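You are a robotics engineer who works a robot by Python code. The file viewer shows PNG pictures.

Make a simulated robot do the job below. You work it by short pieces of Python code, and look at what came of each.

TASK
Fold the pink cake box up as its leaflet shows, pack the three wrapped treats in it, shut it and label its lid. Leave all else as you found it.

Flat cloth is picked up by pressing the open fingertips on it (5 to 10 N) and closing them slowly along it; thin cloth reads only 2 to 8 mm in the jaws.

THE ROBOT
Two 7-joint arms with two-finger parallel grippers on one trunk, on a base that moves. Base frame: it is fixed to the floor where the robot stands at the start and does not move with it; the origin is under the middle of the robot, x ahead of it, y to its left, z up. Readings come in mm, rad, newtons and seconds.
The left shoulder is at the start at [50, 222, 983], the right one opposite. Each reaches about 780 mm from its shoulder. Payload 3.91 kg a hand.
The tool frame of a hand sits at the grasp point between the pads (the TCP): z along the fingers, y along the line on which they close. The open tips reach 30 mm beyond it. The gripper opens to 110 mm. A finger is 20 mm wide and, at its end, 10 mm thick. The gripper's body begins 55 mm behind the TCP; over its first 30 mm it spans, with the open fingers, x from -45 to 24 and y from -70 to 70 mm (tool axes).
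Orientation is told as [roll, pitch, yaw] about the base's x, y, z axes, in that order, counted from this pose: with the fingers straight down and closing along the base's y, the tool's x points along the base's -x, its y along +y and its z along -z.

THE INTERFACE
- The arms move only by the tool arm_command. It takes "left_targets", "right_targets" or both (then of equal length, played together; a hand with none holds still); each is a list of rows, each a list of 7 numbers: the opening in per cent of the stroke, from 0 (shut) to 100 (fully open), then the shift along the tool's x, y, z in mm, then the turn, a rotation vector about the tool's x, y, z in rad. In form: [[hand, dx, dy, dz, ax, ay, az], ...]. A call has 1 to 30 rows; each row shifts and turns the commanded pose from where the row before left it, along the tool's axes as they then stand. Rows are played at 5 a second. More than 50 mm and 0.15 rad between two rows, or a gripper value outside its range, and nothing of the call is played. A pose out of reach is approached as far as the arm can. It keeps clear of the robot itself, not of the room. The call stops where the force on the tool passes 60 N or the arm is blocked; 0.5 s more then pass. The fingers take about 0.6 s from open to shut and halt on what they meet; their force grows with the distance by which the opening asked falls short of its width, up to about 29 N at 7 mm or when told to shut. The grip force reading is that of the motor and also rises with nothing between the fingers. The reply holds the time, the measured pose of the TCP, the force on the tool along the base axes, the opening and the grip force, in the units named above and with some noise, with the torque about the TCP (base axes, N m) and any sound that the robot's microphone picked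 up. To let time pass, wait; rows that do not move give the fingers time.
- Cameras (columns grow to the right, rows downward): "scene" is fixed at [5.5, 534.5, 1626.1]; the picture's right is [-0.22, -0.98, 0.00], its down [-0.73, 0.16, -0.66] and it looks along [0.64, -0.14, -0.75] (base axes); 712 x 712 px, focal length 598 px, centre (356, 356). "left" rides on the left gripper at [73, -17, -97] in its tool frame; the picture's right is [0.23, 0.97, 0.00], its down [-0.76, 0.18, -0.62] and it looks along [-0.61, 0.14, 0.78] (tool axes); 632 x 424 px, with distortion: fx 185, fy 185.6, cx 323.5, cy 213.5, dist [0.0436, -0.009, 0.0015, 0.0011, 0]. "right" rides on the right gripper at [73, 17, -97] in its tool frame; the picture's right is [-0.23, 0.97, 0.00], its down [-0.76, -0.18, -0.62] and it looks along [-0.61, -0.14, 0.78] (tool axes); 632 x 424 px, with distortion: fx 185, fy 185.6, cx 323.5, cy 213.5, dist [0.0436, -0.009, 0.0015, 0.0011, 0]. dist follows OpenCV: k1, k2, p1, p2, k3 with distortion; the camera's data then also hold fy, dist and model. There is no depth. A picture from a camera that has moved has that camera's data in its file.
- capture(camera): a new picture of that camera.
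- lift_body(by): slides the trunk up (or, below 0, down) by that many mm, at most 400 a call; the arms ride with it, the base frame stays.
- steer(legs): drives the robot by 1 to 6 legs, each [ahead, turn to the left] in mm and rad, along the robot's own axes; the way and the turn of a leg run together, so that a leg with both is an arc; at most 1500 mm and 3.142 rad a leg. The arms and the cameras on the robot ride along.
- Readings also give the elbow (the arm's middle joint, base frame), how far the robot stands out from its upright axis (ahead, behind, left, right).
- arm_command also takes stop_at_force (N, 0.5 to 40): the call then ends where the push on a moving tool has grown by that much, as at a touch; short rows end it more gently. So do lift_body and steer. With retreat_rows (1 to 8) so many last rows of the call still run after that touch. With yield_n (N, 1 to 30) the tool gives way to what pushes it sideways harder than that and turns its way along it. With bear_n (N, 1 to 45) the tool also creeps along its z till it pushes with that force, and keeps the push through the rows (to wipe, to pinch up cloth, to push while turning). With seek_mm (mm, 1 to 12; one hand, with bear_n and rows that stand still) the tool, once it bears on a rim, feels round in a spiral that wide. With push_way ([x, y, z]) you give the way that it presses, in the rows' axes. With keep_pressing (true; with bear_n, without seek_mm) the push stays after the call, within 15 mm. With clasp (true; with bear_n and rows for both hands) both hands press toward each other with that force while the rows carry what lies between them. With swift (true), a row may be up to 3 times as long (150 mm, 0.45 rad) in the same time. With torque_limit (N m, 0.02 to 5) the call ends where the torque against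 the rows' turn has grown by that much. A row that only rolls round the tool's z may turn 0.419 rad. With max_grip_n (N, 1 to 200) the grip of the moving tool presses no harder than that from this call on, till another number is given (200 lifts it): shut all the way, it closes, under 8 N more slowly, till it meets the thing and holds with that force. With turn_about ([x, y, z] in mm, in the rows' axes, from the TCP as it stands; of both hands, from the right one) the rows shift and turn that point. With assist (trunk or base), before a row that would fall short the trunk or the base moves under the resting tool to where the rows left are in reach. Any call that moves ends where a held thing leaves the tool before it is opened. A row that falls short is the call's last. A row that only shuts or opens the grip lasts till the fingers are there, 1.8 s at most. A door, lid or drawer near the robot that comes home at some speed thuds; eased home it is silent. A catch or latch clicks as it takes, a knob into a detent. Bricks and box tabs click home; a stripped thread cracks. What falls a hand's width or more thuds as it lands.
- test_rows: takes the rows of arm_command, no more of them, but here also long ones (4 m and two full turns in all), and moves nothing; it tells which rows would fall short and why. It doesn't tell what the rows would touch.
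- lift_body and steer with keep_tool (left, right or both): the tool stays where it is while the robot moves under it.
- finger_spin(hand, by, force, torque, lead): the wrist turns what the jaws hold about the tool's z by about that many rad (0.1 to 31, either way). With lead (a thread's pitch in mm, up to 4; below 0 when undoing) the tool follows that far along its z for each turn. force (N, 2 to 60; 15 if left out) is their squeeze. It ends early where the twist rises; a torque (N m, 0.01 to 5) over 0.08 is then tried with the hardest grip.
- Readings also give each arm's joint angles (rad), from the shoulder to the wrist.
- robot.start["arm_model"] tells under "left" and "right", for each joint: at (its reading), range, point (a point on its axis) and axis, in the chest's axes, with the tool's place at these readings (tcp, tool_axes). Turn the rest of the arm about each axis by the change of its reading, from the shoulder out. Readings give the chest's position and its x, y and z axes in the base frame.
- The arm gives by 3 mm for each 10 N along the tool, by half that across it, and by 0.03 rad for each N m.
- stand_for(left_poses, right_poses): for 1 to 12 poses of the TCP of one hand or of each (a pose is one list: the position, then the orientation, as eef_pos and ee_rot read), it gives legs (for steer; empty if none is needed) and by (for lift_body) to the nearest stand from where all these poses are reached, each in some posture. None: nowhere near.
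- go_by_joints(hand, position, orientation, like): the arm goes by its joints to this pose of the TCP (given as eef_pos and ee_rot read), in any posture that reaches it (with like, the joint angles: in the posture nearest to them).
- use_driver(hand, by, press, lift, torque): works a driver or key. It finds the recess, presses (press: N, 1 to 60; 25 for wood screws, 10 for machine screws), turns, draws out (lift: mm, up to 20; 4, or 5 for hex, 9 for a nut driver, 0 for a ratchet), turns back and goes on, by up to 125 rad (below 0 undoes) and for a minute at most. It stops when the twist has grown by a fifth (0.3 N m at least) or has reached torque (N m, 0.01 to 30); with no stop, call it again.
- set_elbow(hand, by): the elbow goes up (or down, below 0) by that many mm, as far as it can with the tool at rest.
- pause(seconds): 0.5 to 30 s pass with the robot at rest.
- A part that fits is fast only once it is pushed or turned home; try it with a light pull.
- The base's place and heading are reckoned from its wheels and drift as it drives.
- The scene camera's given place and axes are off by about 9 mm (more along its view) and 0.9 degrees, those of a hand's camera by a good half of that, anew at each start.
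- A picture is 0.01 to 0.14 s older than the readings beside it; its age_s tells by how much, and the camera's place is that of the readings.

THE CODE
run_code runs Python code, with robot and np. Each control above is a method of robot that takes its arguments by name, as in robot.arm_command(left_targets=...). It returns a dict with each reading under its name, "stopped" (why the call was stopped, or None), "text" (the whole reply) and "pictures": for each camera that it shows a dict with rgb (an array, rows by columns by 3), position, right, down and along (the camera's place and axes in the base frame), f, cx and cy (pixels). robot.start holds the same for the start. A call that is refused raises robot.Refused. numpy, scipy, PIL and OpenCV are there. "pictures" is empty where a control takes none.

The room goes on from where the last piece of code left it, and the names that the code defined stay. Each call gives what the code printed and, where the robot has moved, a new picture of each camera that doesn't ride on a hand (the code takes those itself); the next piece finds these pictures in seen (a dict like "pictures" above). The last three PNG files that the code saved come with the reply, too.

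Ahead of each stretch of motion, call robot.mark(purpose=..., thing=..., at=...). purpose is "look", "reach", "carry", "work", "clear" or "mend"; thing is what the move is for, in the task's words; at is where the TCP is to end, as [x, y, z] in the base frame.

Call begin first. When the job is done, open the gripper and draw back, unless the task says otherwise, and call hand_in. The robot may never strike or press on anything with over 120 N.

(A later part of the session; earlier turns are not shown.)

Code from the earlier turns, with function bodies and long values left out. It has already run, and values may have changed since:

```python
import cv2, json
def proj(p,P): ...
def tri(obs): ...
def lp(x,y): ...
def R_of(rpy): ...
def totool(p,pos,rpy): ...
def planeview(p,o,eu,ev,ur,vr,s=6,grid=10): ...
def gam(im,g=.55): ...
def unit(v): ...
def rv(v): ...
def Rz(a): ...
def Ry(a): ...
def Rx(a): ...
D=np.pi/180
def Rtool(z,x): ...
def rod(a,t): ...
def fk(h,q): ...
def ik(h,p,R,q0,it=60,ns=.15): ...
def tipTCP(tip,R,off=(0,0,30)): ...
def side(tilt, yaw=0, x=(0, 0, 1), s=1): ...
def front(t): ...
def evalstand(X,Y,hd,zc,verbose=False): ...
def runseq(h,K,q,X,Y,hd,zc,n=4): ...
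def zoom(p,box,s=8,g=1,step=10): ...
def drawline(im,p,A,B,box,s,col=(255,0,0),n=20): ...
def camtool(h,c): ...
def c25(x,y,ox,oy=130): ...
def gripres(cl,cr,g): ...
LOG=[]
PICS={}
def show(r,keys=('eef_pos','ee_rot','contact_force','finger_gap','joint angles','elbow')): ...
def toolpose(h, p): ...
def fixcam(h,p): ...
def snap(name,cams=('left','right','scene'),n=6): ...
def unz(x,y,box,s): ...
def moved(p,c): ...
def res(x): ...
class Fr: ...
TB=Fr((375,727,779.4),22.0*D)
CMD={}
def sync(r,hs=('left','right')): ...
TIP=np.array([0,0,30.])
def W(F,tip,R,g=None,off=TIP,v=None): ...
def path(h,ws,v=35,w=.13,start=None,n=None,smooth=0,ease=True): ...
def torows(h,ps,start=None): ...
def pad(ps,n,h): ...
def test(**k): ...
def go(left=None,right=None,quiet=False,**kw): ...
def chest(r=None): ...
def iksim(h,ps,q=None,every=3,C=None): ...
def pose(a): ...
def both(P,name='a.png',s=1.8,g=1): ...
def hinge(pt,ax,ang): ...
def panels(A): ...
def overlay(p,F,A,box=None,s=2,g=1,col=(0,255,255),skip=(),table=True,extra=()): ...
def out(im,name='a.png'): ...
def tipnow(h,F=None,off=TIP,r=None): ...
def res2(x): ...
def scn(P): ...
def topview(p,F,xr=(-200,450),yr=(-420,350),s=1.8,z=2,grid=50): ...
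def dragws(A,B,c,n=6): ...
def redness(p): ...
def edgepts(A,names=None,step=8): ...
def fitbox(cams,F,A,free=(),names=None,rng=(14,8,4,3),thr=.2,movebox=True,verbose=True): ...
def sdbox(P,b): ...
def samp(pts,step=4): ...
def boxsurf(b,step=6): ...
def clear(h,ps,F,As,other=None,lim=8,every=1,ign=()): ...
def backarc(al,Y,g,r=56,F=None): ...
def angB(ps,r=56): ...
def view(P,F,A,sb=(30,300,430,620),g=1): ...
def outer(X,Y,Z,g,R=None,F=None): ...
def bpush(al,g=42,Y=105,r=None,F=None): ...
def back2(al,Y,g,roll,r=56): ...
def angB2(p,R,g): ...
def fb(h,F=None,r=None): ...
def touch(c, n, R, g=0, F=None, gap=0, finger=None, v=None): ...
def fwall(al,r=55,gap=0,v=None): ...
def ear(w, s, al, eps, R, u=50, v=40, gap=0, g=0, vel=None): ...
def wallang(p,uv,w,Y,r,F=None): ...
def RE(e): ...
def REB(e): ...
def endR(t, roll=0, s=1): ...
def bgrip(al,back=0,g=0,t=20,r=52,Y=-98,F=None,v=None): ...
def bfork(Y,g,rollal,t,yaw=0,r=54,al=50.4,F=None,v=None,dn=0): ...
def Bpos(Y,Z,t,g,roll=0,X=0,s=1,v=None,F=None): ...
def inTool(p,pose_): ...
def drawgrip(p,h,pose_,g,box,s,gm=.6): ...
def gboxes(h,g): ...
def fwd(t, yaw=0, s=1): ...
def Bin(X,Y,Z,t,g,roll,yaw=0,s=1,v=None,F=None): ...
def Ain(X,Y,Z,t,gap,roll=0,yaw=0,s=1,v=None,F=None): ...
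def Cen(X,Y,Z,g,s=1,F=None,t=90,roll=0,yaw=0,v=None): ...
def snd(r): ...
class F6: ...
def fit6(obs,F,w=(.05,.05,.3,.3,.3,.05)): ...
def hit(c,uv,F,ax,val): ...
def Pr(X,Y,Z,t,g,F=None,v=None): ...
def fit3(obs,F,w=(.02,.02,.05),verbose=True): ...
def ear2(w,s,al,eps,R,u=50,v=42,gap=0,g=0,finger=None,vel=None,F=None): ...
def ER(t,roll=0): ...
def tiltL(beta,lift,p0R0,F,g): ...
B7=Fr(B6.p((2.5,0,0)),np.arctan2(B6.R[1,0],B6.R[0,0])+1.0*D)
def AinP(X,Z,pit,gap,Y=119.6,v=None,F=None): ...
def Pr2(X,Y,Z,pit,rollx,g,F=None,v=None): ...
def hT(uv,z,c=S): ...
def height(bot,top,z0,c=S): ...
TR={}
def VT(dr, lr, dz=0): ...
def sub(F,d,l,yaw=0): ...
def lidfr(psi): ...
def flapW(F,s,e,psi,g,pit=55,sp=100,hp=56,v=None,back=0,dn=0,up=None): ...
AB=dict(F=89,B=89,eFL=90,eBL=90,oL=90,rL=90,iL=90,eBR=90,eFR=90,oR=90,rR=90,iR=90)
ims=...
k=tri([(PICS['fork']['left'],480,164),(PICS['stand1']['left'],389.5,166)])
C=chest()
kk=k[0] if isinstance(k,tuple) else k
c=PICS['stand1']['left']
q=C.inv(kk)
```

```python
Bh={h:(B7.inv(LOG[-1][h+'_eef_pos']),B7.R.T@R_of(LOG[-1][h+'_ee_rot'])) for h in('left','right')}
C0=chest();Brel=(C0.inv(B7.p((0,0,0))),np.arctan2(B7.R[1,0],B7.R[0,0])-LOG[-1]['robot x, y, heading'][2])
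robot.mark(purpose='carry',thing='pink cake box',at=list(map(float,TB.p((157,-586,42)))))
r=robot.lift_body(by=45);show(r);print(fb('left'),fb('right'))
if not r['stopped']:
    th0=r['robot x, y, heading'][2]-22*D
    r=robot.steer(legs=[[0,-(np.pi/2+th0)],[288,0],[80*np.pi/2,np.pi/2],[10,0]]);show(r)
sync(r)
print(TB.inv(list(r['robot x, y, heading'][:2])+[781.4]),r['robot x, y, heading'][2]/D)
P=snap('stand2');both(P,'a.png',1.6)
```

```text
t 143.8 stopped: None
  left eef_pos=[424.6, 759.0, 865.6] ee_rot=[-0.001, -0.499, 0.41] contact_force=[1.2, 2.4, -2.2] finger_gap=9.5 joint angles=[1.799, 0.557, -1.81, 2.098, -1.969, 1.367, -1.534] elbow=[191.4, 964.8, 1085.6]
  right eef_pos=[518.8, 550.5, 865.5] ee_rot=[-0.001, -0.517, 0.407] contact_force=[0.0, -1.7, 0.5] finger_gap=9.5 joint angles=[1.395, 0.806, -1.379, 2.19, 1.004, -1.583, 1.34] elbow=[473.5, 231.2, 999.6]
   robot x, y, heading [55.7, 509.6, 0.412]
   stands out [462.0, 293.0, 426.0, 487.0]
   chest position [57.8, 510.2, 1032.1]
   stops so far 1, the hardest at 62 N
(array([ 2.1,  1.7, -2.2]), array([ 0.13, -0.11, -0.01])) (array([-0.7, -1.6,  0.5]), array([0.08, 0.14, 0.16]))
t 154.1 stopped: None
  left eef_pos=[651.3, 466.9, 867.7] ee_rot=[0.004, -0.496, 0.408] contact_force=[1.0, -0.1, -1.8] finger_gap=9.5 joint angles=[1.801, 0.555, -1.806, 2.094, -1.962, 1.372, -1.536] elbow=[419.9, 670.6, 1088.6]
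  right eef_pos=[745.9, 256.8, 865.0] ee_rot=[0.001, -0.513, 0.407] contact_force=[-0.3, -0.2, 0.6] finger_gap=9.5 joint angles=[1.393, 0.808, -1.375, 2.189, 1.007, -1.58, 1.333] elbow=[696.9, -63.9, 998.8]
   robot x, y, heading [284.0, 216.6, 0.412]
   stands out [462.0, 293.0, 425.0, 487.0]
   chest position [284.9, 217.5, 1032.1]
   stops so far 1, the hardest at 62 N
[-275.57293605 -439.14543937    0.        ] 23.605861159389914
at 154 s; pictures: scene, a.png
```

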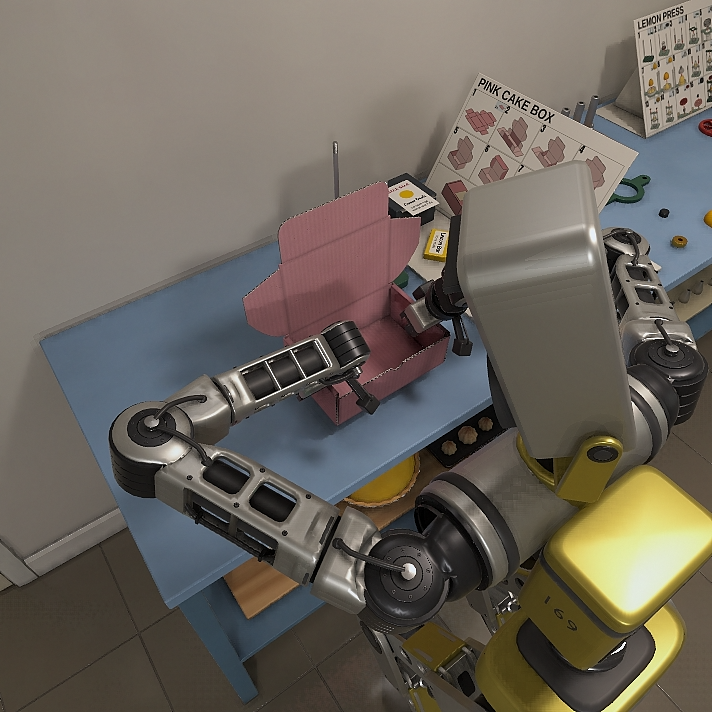

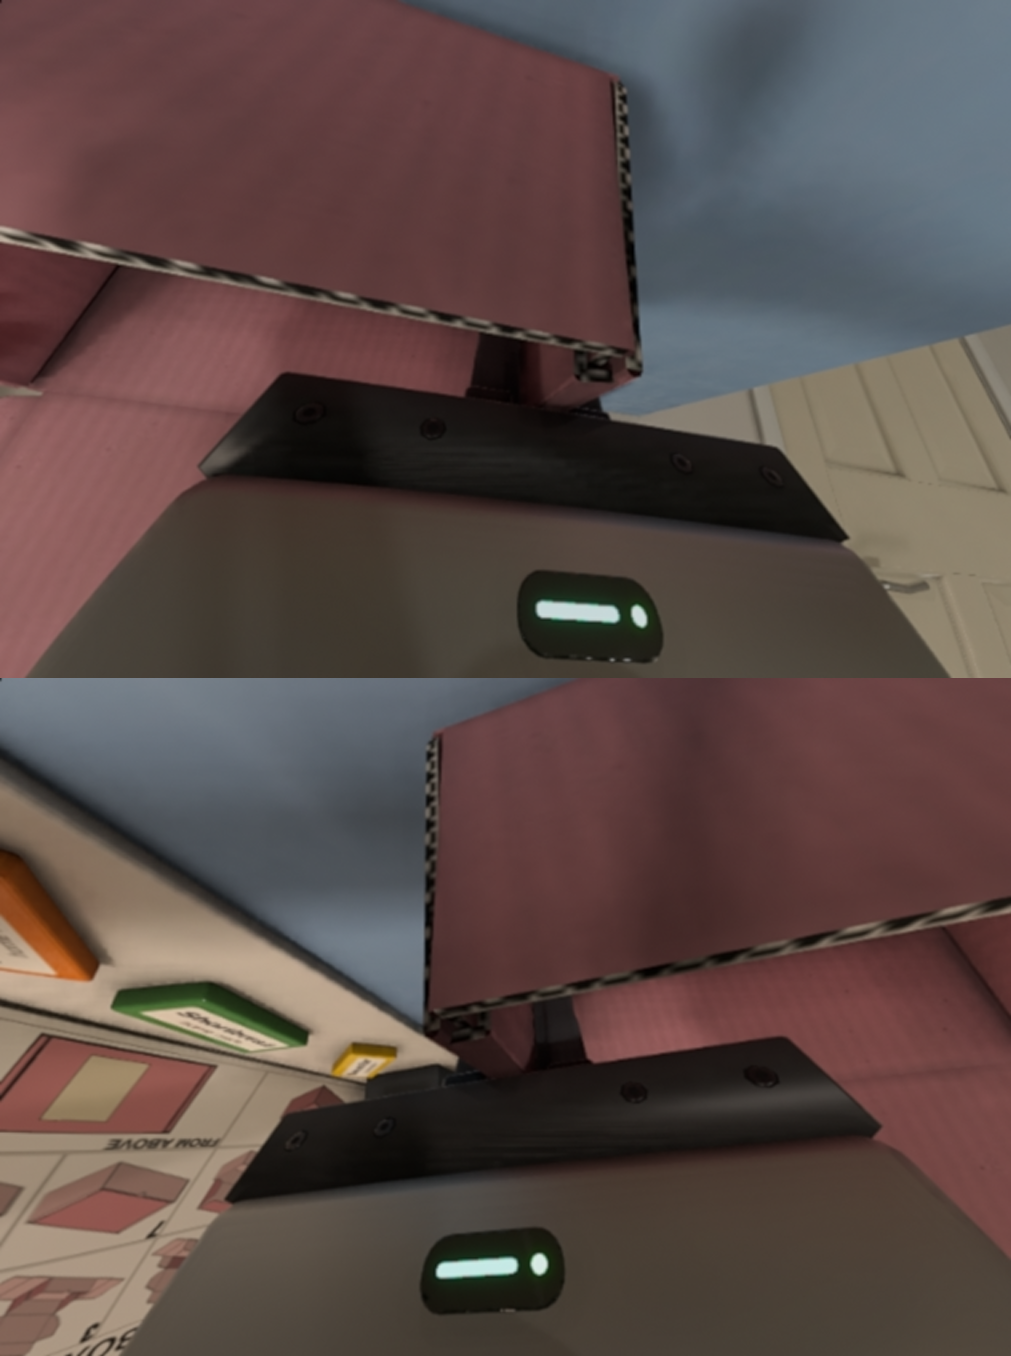

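```python
def boxfromhands(r):
    a=np.array([Bh[h][0] for h in('left','right')]);b=np.array([r[h+'_eef_pos'] for h in('left','right')],float)
    th=np.arctan2(*(b[0]-b[1])[[1,0]])-np.arctan2(*(a[0]-a[1])[[1,0]]);return Fr(b.mean(0)-Rz(th)@a.mean(0),th)
BH=boxfromhands(LOG[-1]);print(TB.inv(BH.p((0,0,0))),np.degrees(np.arctan2(BH.R[1,0],BH.R[0,0])))
def treatpts(n,z=17):
    c,a,L,Wd=TR[n];u=np.array([np.cos(a*D),np.sin(a*D),0]);v=np.array([-u[1],u[0],0]);c=np.array([c[0],c[1],z])
    return [c+u*L/2*i+v*Wd/2*j for i,j in((1,1),(1,-1),(-1,-1),(-1,1))]
def tedges(T):
    e=[]
    for n in TR:
        q=treatpts(n);e+=[(T.p(q[i]),T.p(q[(i+1)%4])) for i in range(4)]
    e+=[(T.p((126.9,-917.4,2)),T.p((486.7,-910.4,2))),(T.p((459,-762.6,2)),T.p((460,-878.7,2))),(T.p((459,-762.6,2)),T.p((459,-762.6,75)))]
    return e
out(overlay(scn(P),BH,AB,(220,160,480,440),4.5,table=False),'a.png')
out(overlay(P['right'],BH,None,(0,0,320,330),4,table=False,extra=tedges(TB)),'b.png')
out(zoom(scn(PICS['pre_drive']),(10,320,310,560),4.5),'c.png')
```

```text
[ 166.35613782 -460.31641052   43.2       ] 22.202119786051888
at 154 s; pictures: a.png, b.png, c.png
```

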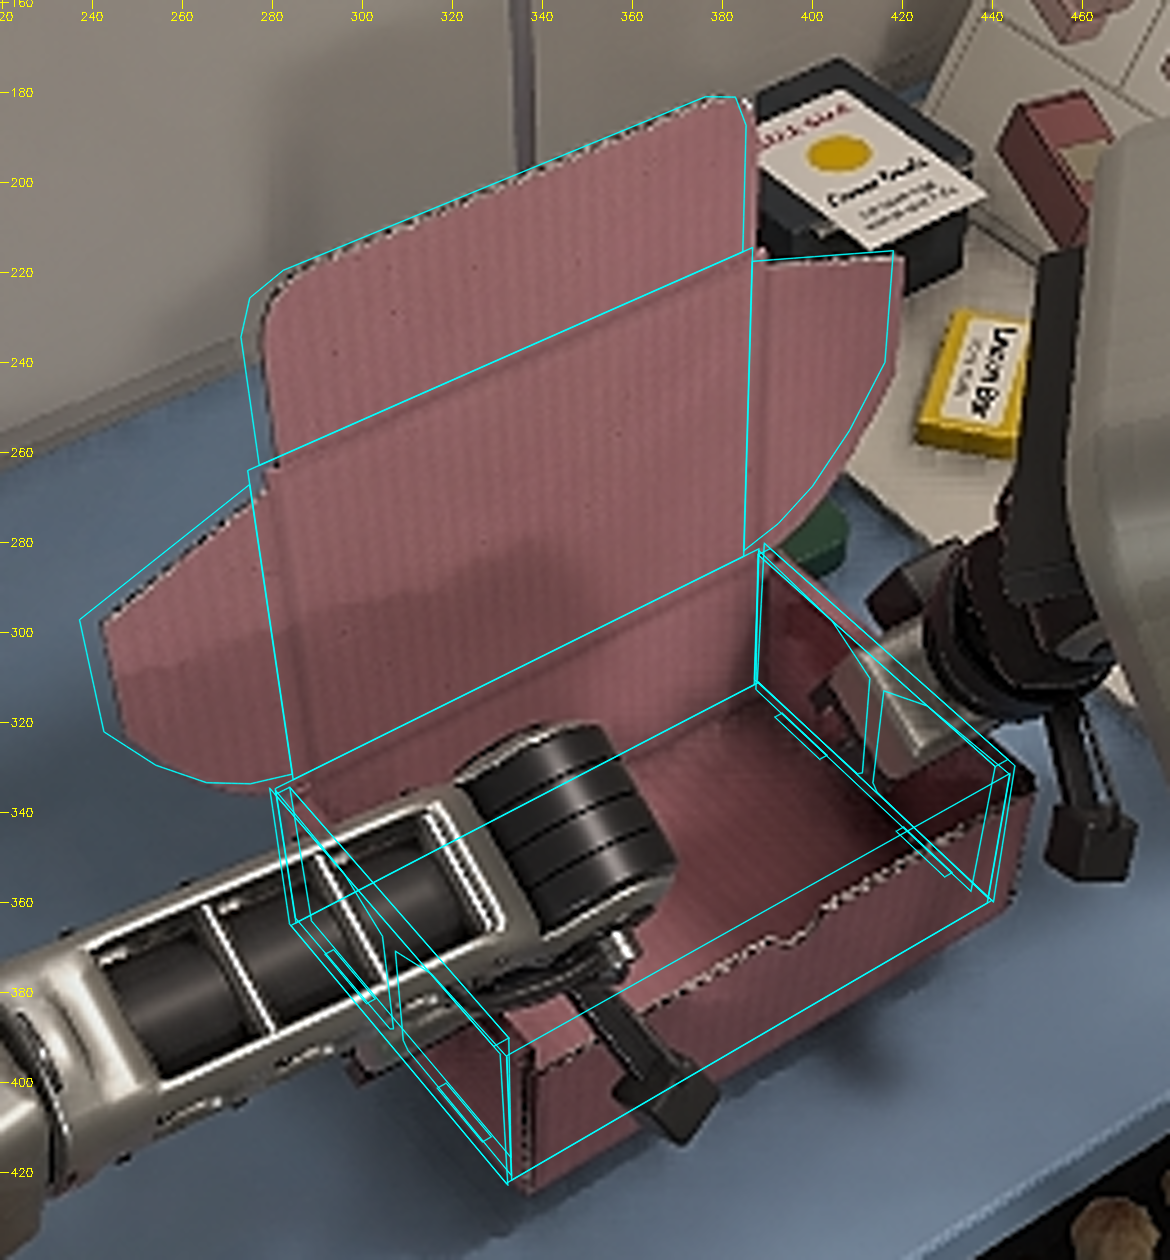

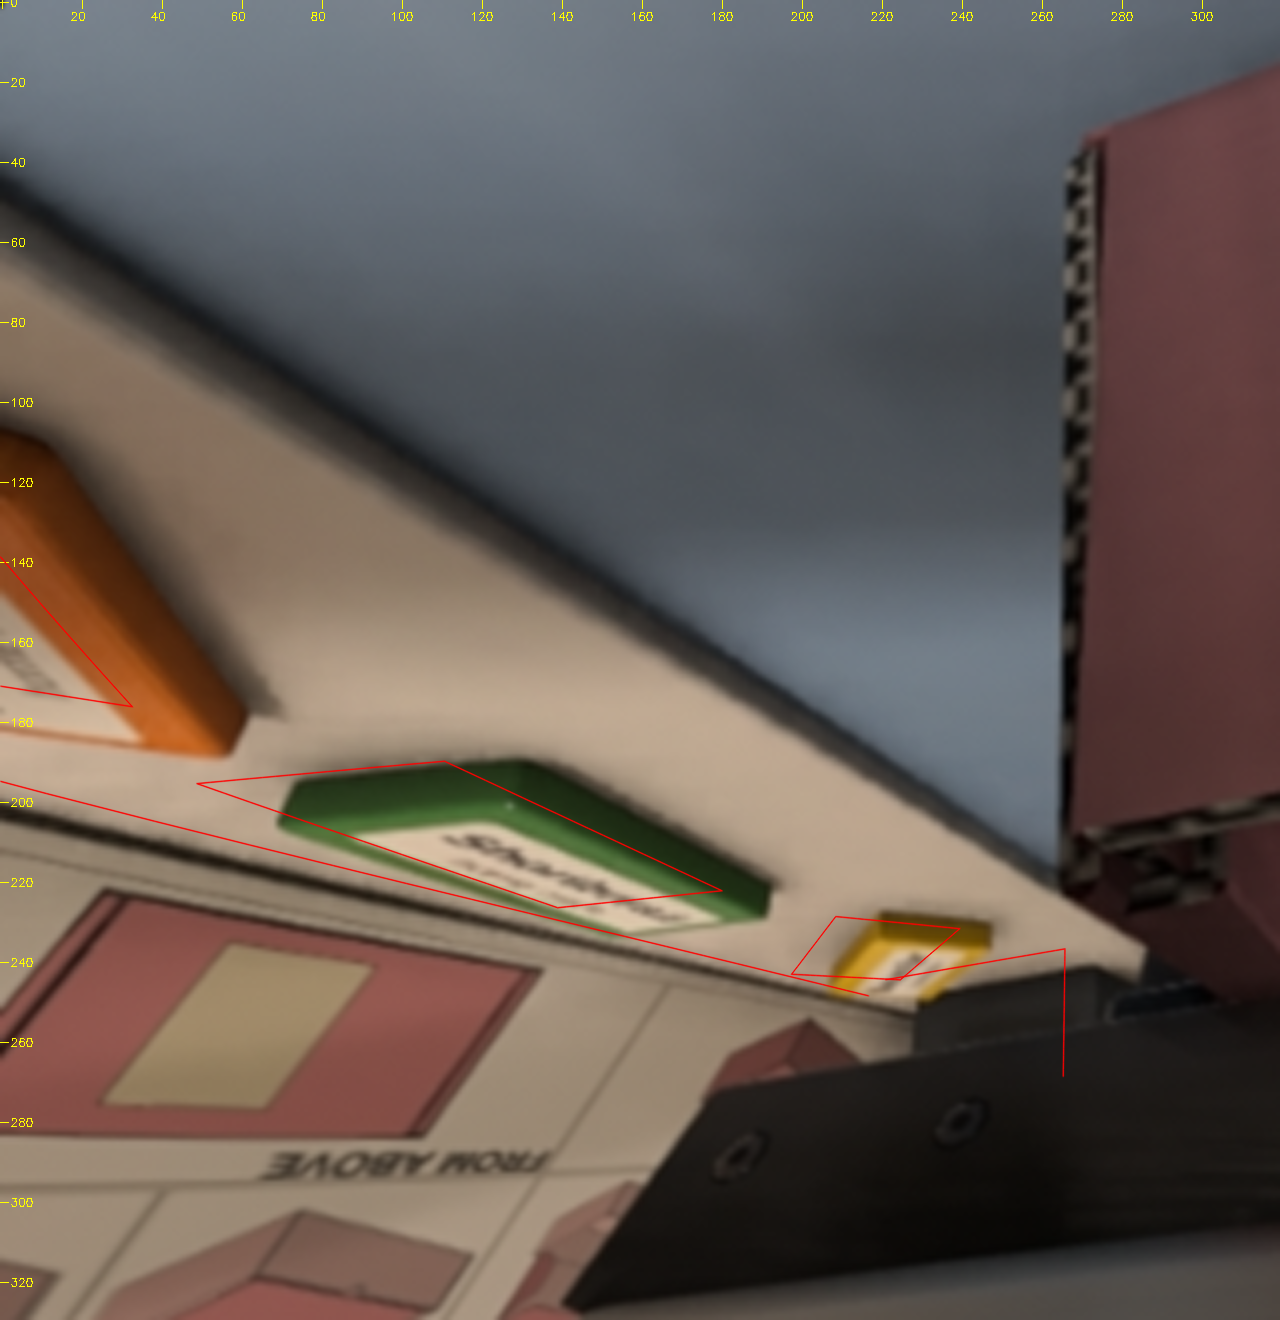

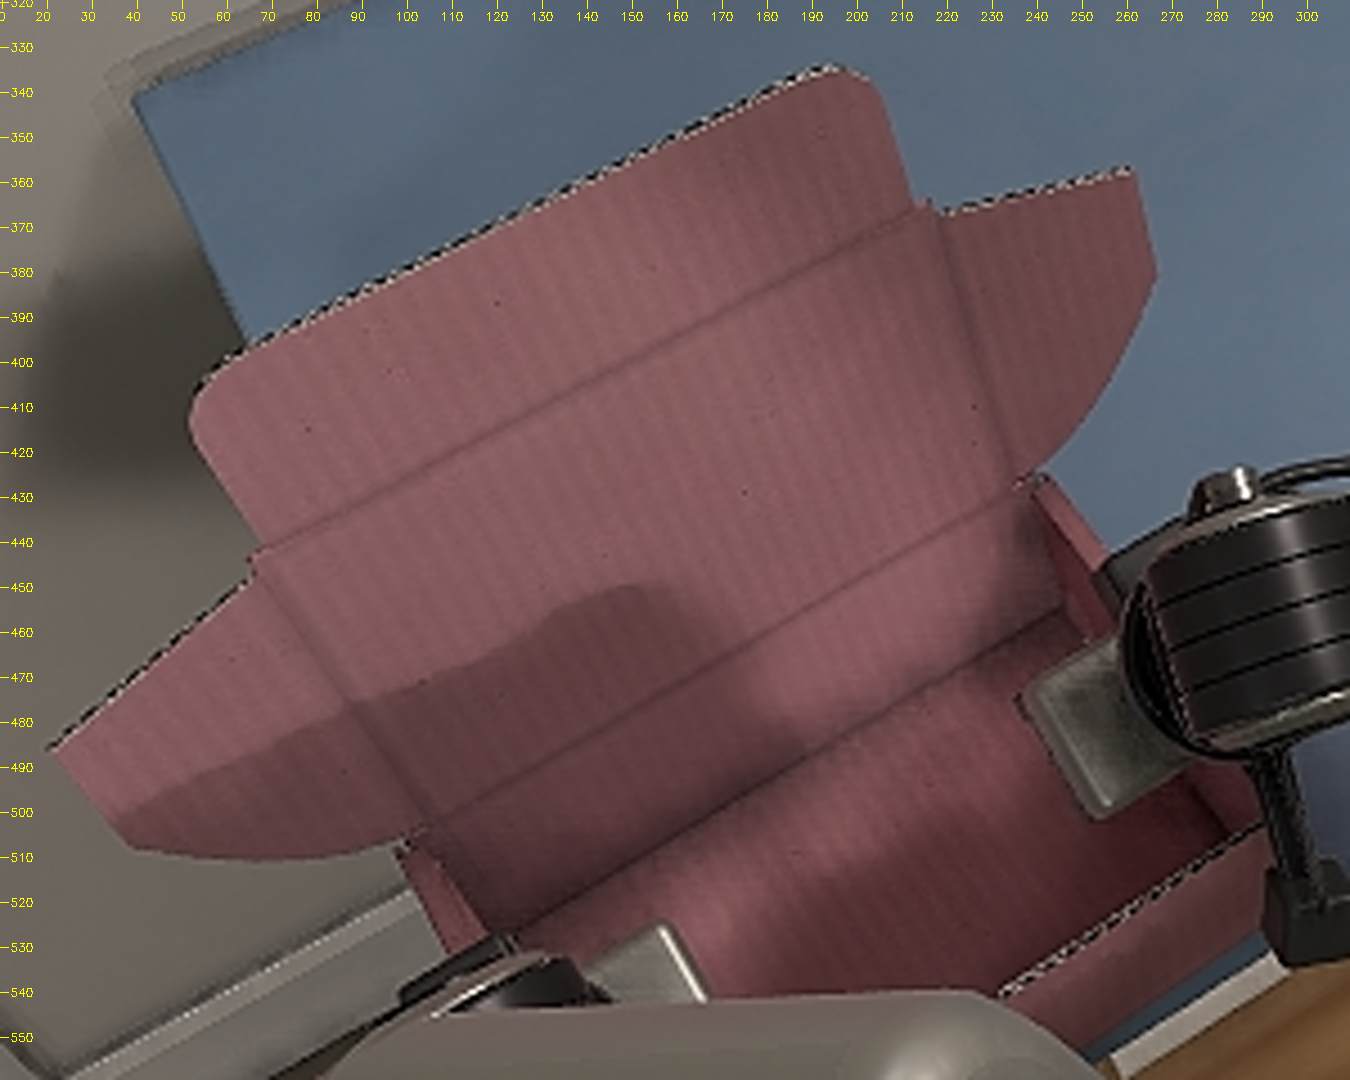

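```python
pr=P['right'];psn=scn(P)
def nearest(n,uv):
    q=treatpts(n);return q[int(np.argmin([np.linalg.norm(proj(pr,TB.p(np.array([x])))[0]-uv) for x in q]))]
obsT=[(pr,nearest('orange',(33,176)),(57,188.5)),(pr,nearest('green',(49,195.5)),(69.5,206)),(pr,nearest('green',(111,190)),(128,201)),(pr,nearest('green',(180,222)),(191.5,228.5)),(pr,nearest('green',(139,226)),(153,234)),
 (pr,nearest('yellow',(209,228.5)),(219.5,235.5)),(pr,nearest('yellow',(240,231.5)),(247,236.5)),(pr,nearest('yellow',(197.5,243)),(207,248)),(pr,(459.3,-762.6,2),(274.5,241))]
obsT+=[(pr,nearest('green',(111,190))*[1,1,0]+[0,0,2],(131,189.3)),(pr,nearest('green',(180,222))*[1,1,0]+[0,0,2],(193,220.3)),(pr,nearest('orange',(33,176))*[1,1,0]+[0,0,2],(61.5,178))]
TBa=fit3(obsT,TB);print('by treats: robot at',TBa.inv([284,216.6,781.4]),23.6-np.degrees(np.arctan2(TBa.R[1,0],TBa.R[0,0])))
TB6=fit6(obsT,TB,w=(.01,.01,.1,1,1,.05))
BHt=Fr(BH.p((3,0,0)),np.arctan2(BH.R[1,0],BH.R[0,0])+1.5*D)
obsB=[(psn,(-77,119,0),(336.7,424.9)),(psn,(-77,-119,0),(445.5,361)),(psn,(-77,-119,80),(449.5,335.5)),(psn,(-77,119,80),(336.7,394.4)),(psn,(77,-119,80),(393.3,281.8))]
Bs=fit3(obsB,BHt)
print('box by scene',TB.inv(Bs.p((0,0,0))),np.degrees(np.arctan2(Bs.R[1,0],Bs.R[0,0]))-22,' box by treats',TBa.inv(BHt.p((0,0,0))),np.degrees(np.arctan2(BHt.R[1,0],BHt.R[0,0])-np.arctan2(TBa.R[1,0],TBa.R[0,0])))
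```

```text
[-31.91 -23.55   3.75] [ 1.1  2.2  3.8  0.5 -2.8 -1.1 -1.9 -1.9  0.6 -2.7 -3.2 -3.7 -1.4 -2.6  1.  -2.8 -2.3 -3.1 -1.9 -1.3 -1.8 -2.5  3.1 -0.8]
by treats: robot at [-270.34083794 -398.75058843    0.        ] -2.153256561371908
[-12.88  -1.     3.55  -0.19  -0.45   1.82] [-1.4  1.8  0.6  1.3 -0.6 -0.1 -0.1  0.6 -0.2 -0.2 -1.1 -0.9  1.1  0.4  0.6  0.2 -1.1 -0.1  0.6 -0.9  0.1 -0.4  1.3 -2. ]
[-11.41  -3.41  -1.42] [-0.7  1.3  0.3  0.6  1.5 -4.7 -2.2  2.2  1.4 -0.6]
box by scene [ 158.04768748 -464.05703391   43.2       ] 0.2790800544830425  box by treats [ 172.24877959 -448.99057898   43.2       ] -2.051136775320024
at 154 s; pictures: none, as the robot has not moved
```

```python
B8=Fr([BHt.p((0,0,0))[0],BHt.p((0,0,0))[1],781.4],np.arctan2(BHt.R[1,0],BHt.R[0,0]))
T2=Fr([TB6.o[0],TB6.o[1],781.4],np.arctan2(TB6.R[1,0],TB6.R[0,0]))
print(T2.inv(B8.p((0,0,0))),T2.inv([284,216.6,781.4]))
dn={h:path(h,[dict(tip=CMD[h][0]*[1,1,0]+[0,0,822.8],R=CMD[h][1],g=None,off=np.zeros(3),v=None)],n=5) for h in('left','right')}
def upW(h,F,dz,g,dx=0):
    p,R,_=dn[h][-1];return dict(tip=p+F.R@np.array([dx,0,dz]),R=R,g=g,off=np.zeros(3),v=None)
opn={h:[(dn[h][-1][0],dn[h][-1][1],22.)] for h in dn}
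Rpark=flapW(B8,1,25,90,0)['R']
wl=[upW('left',B8,82,25,-10),dict(tip=B8.p((0,195,190)),R=Rpark,g=28,off=np.array(TIP,float),v=None)]
wr=[upW('right',B8,82,25,-10),W(T2,(150,-680,125),Rz(-15*D)@front(20),45),W(T2,(265,-775,115),Rz(-40*D)@front(12),65)]
psL=path('left',wl,v=35,start=opn['left'][0],smooth=.6);psR=path('right',wr,v=35,start=opn['right'][0],smooth=.6)
print(len(psL),len(psR));test(left=dn['left']+opn['left']+psL,right=dn['right']+opn['right']+psR)
clear('left',psL,B8,AB,lim=6);print('-');clear('right',psR,B8,AB,lim=6)
```

```text
[ 167.51104147 -464.87358638    0.        ] [-276.5181268  -429.55045073    0.        ]
21 11
test: every row is in reach
0 [  5. 116.  32.] {'f-:iL': 5.8, 'f-:rL': 5.9}
-
at 154 s; pictures: scene
```

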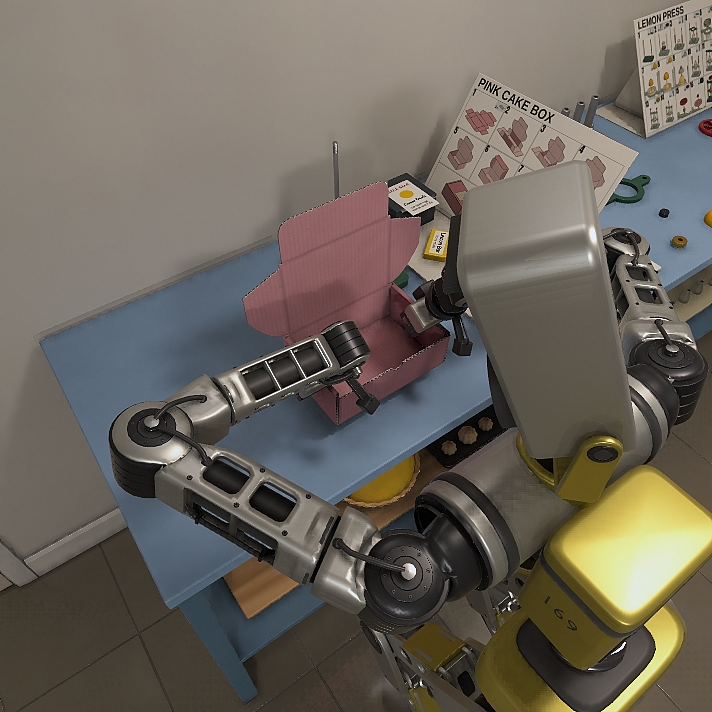

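```python
dn={h:path(h,[dict(tip=CMD[h][0]*[1,1,0]+[0,0,823.6],R=CMD[h][1],g=None,off=np.zeros(3),v=None)],n=5) for h in('left','right')}
robot.mark(purpose='carry',thing='pink cake box',at=list(map(float,dn['right'][-1][0])))
r=go(left=dn['left'],right=dn['right'],quiet=True);print(r['stopped'],fb('left',B8),fb('right',B8),tipnow('left',B8),tipnow('right',B8))
if max(abs(fb('left')[0][2]),abs(fb('right')[0][2]))<12 and tipnow('left',B8)[2]<19:
    opn={h:[(dn[h][-1][0],dn[h][-1][1],24.)] for h in dn}
    wl=[upW('left',B8,92,28,-10),dict(tip=B8.p((0,195,190)),R=Rpark,g=28,off=np.array(TIP,float),v=None)]
    wr=[upW('right',B8,92,28,-10),W(T2,(150,-680,130),Rz(-15*D)@front(20),45),W(T2,(265,-775,115),Rz(-40*D)@front(12),65)]
    psL=path('left',wl,v=35,w=.145,start=opn['left'][0],smooth=.5);psR=path('right',wr,v=30,start=opn['right'][0],smooth=.5)
    robot.mark(purpose='clear',thing='pink cake box',at=list(map(float,psL[3][0])))
    r=go(left=opn['left']+psL,right=opn['right']+psR);print(snd(r))
P=snap('toY');both(P,'a.png',2)
```

```text
left measured-commanded [0.9 0.7 0.5] 0.006
   right measured-commanded [-0.2 -0.7  0.4] 0.002
None (array([ 0.2,  1.1, -0.9]), array([ 0.09, -0.01,  0.  ])) (array([ 0.4, -0.2,  0.2]), array([0.1 , 0.07, 0.04])) [  8.13273285 116.11515759  16.27254248] [   9.22648457 -115.06814681   16.44712544]
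t 160.2 stopped: None
  left eef_pos=[614.2, 552.7, 994.7] ee_rot=[0.0, 0.614, 2.425] contact_force=[0.0, 0.1, -0.5] finger_gap=30.2 joint angles=[1.827, 1.098, -1.484, 1.946, -1.19, 1.225, -0.255] elbow=[275.7, 731.5, 1074.0]
  right eef_pos=[912.9, 119.6, 927.3] ee_rot=[0.001, -0.208, -0.281] contact_force=[0.3, 0.2, -0.1] finger_gap=71.4 joint angles=[1.532, 0.862, -1.243, 1.405, 1.295, -1.784, 1.171] elbow=[693.9, -80.0, 1032.8]
   left joints allow a turn about the tool's z of [2.793, -3.316]
   right joints allow a turn about the tool's z of [1.92, -4.189]
   robot x, y, heading [284.0, 216.6, 0.412]
   stands out [582.0, 293.0, 542.0, 503.0]
   chest position [284.2, 216.4, 1034.3]
   stops so far 1, the hardest at 62 N
   left measured-commanded [ 1.1 -0.9 -1.3] 0.005
   right measured-commanded [-0.  -1.5  1.6] 0.002
[]
at 160 s; pictures: scene, a.png
```

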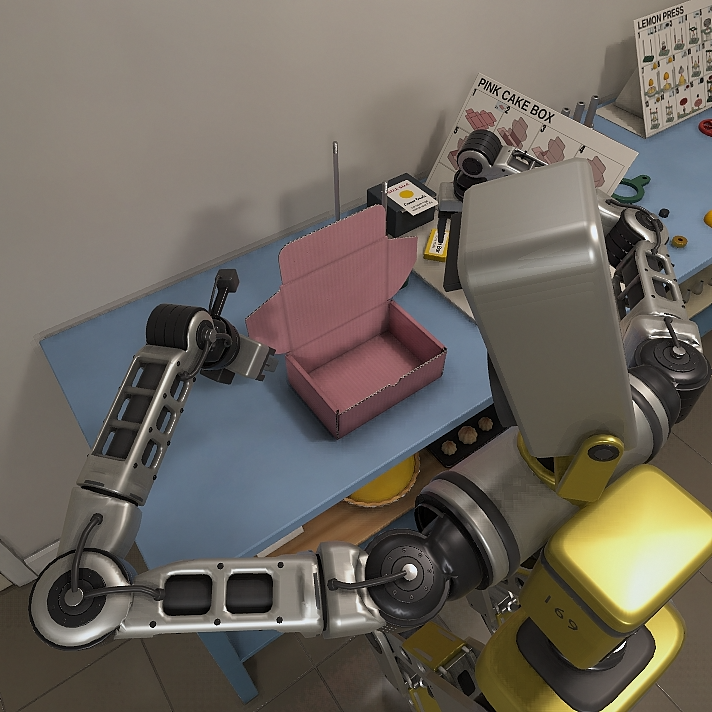

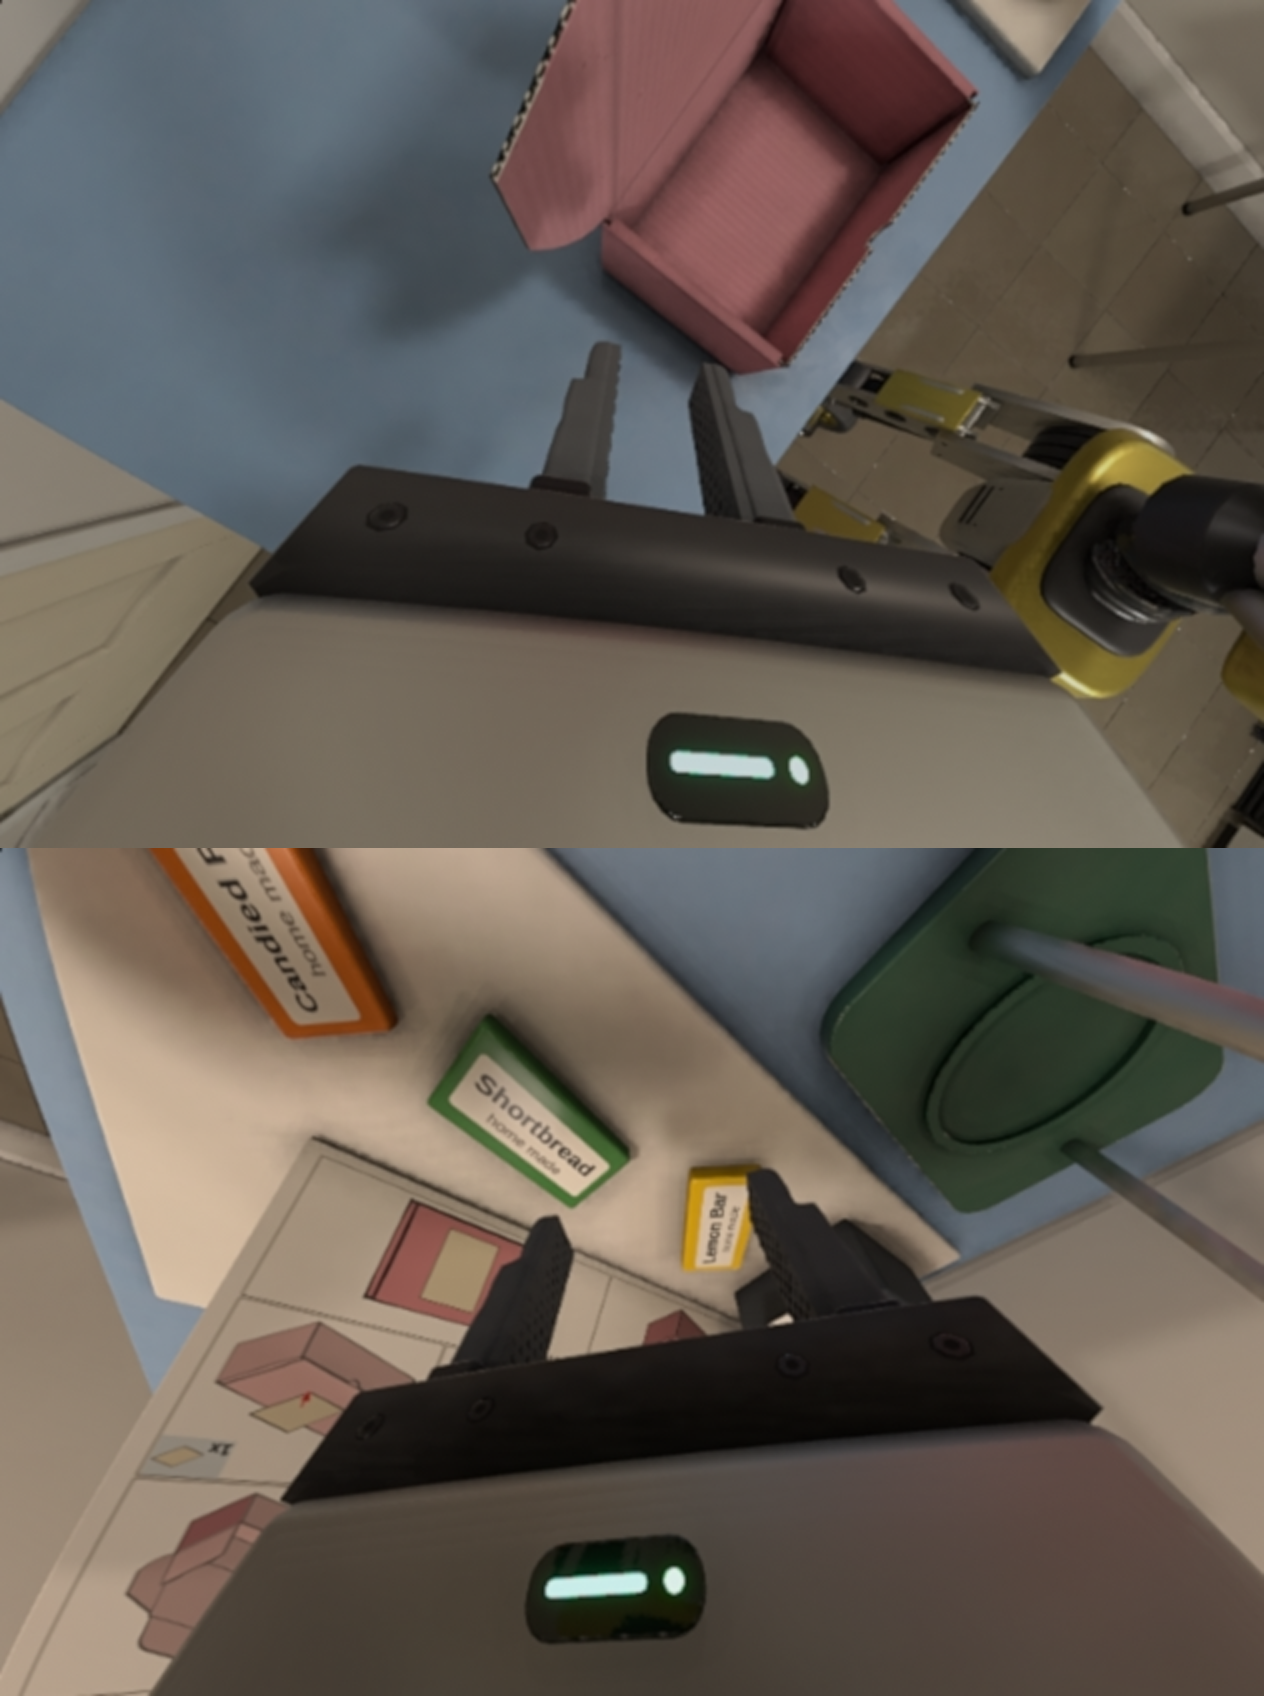

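```python
out(zoom(P['right'],(130,60,400,230),5,.9),'a.png');out(zoom(P['left'],(230,0,510,200),5,.8),'b.png');out(zoom(scn(P),(235,195,455,445),5,1),'c.png')
```

```text
at 160 s; pictures: a.png, b.png, c.png
```

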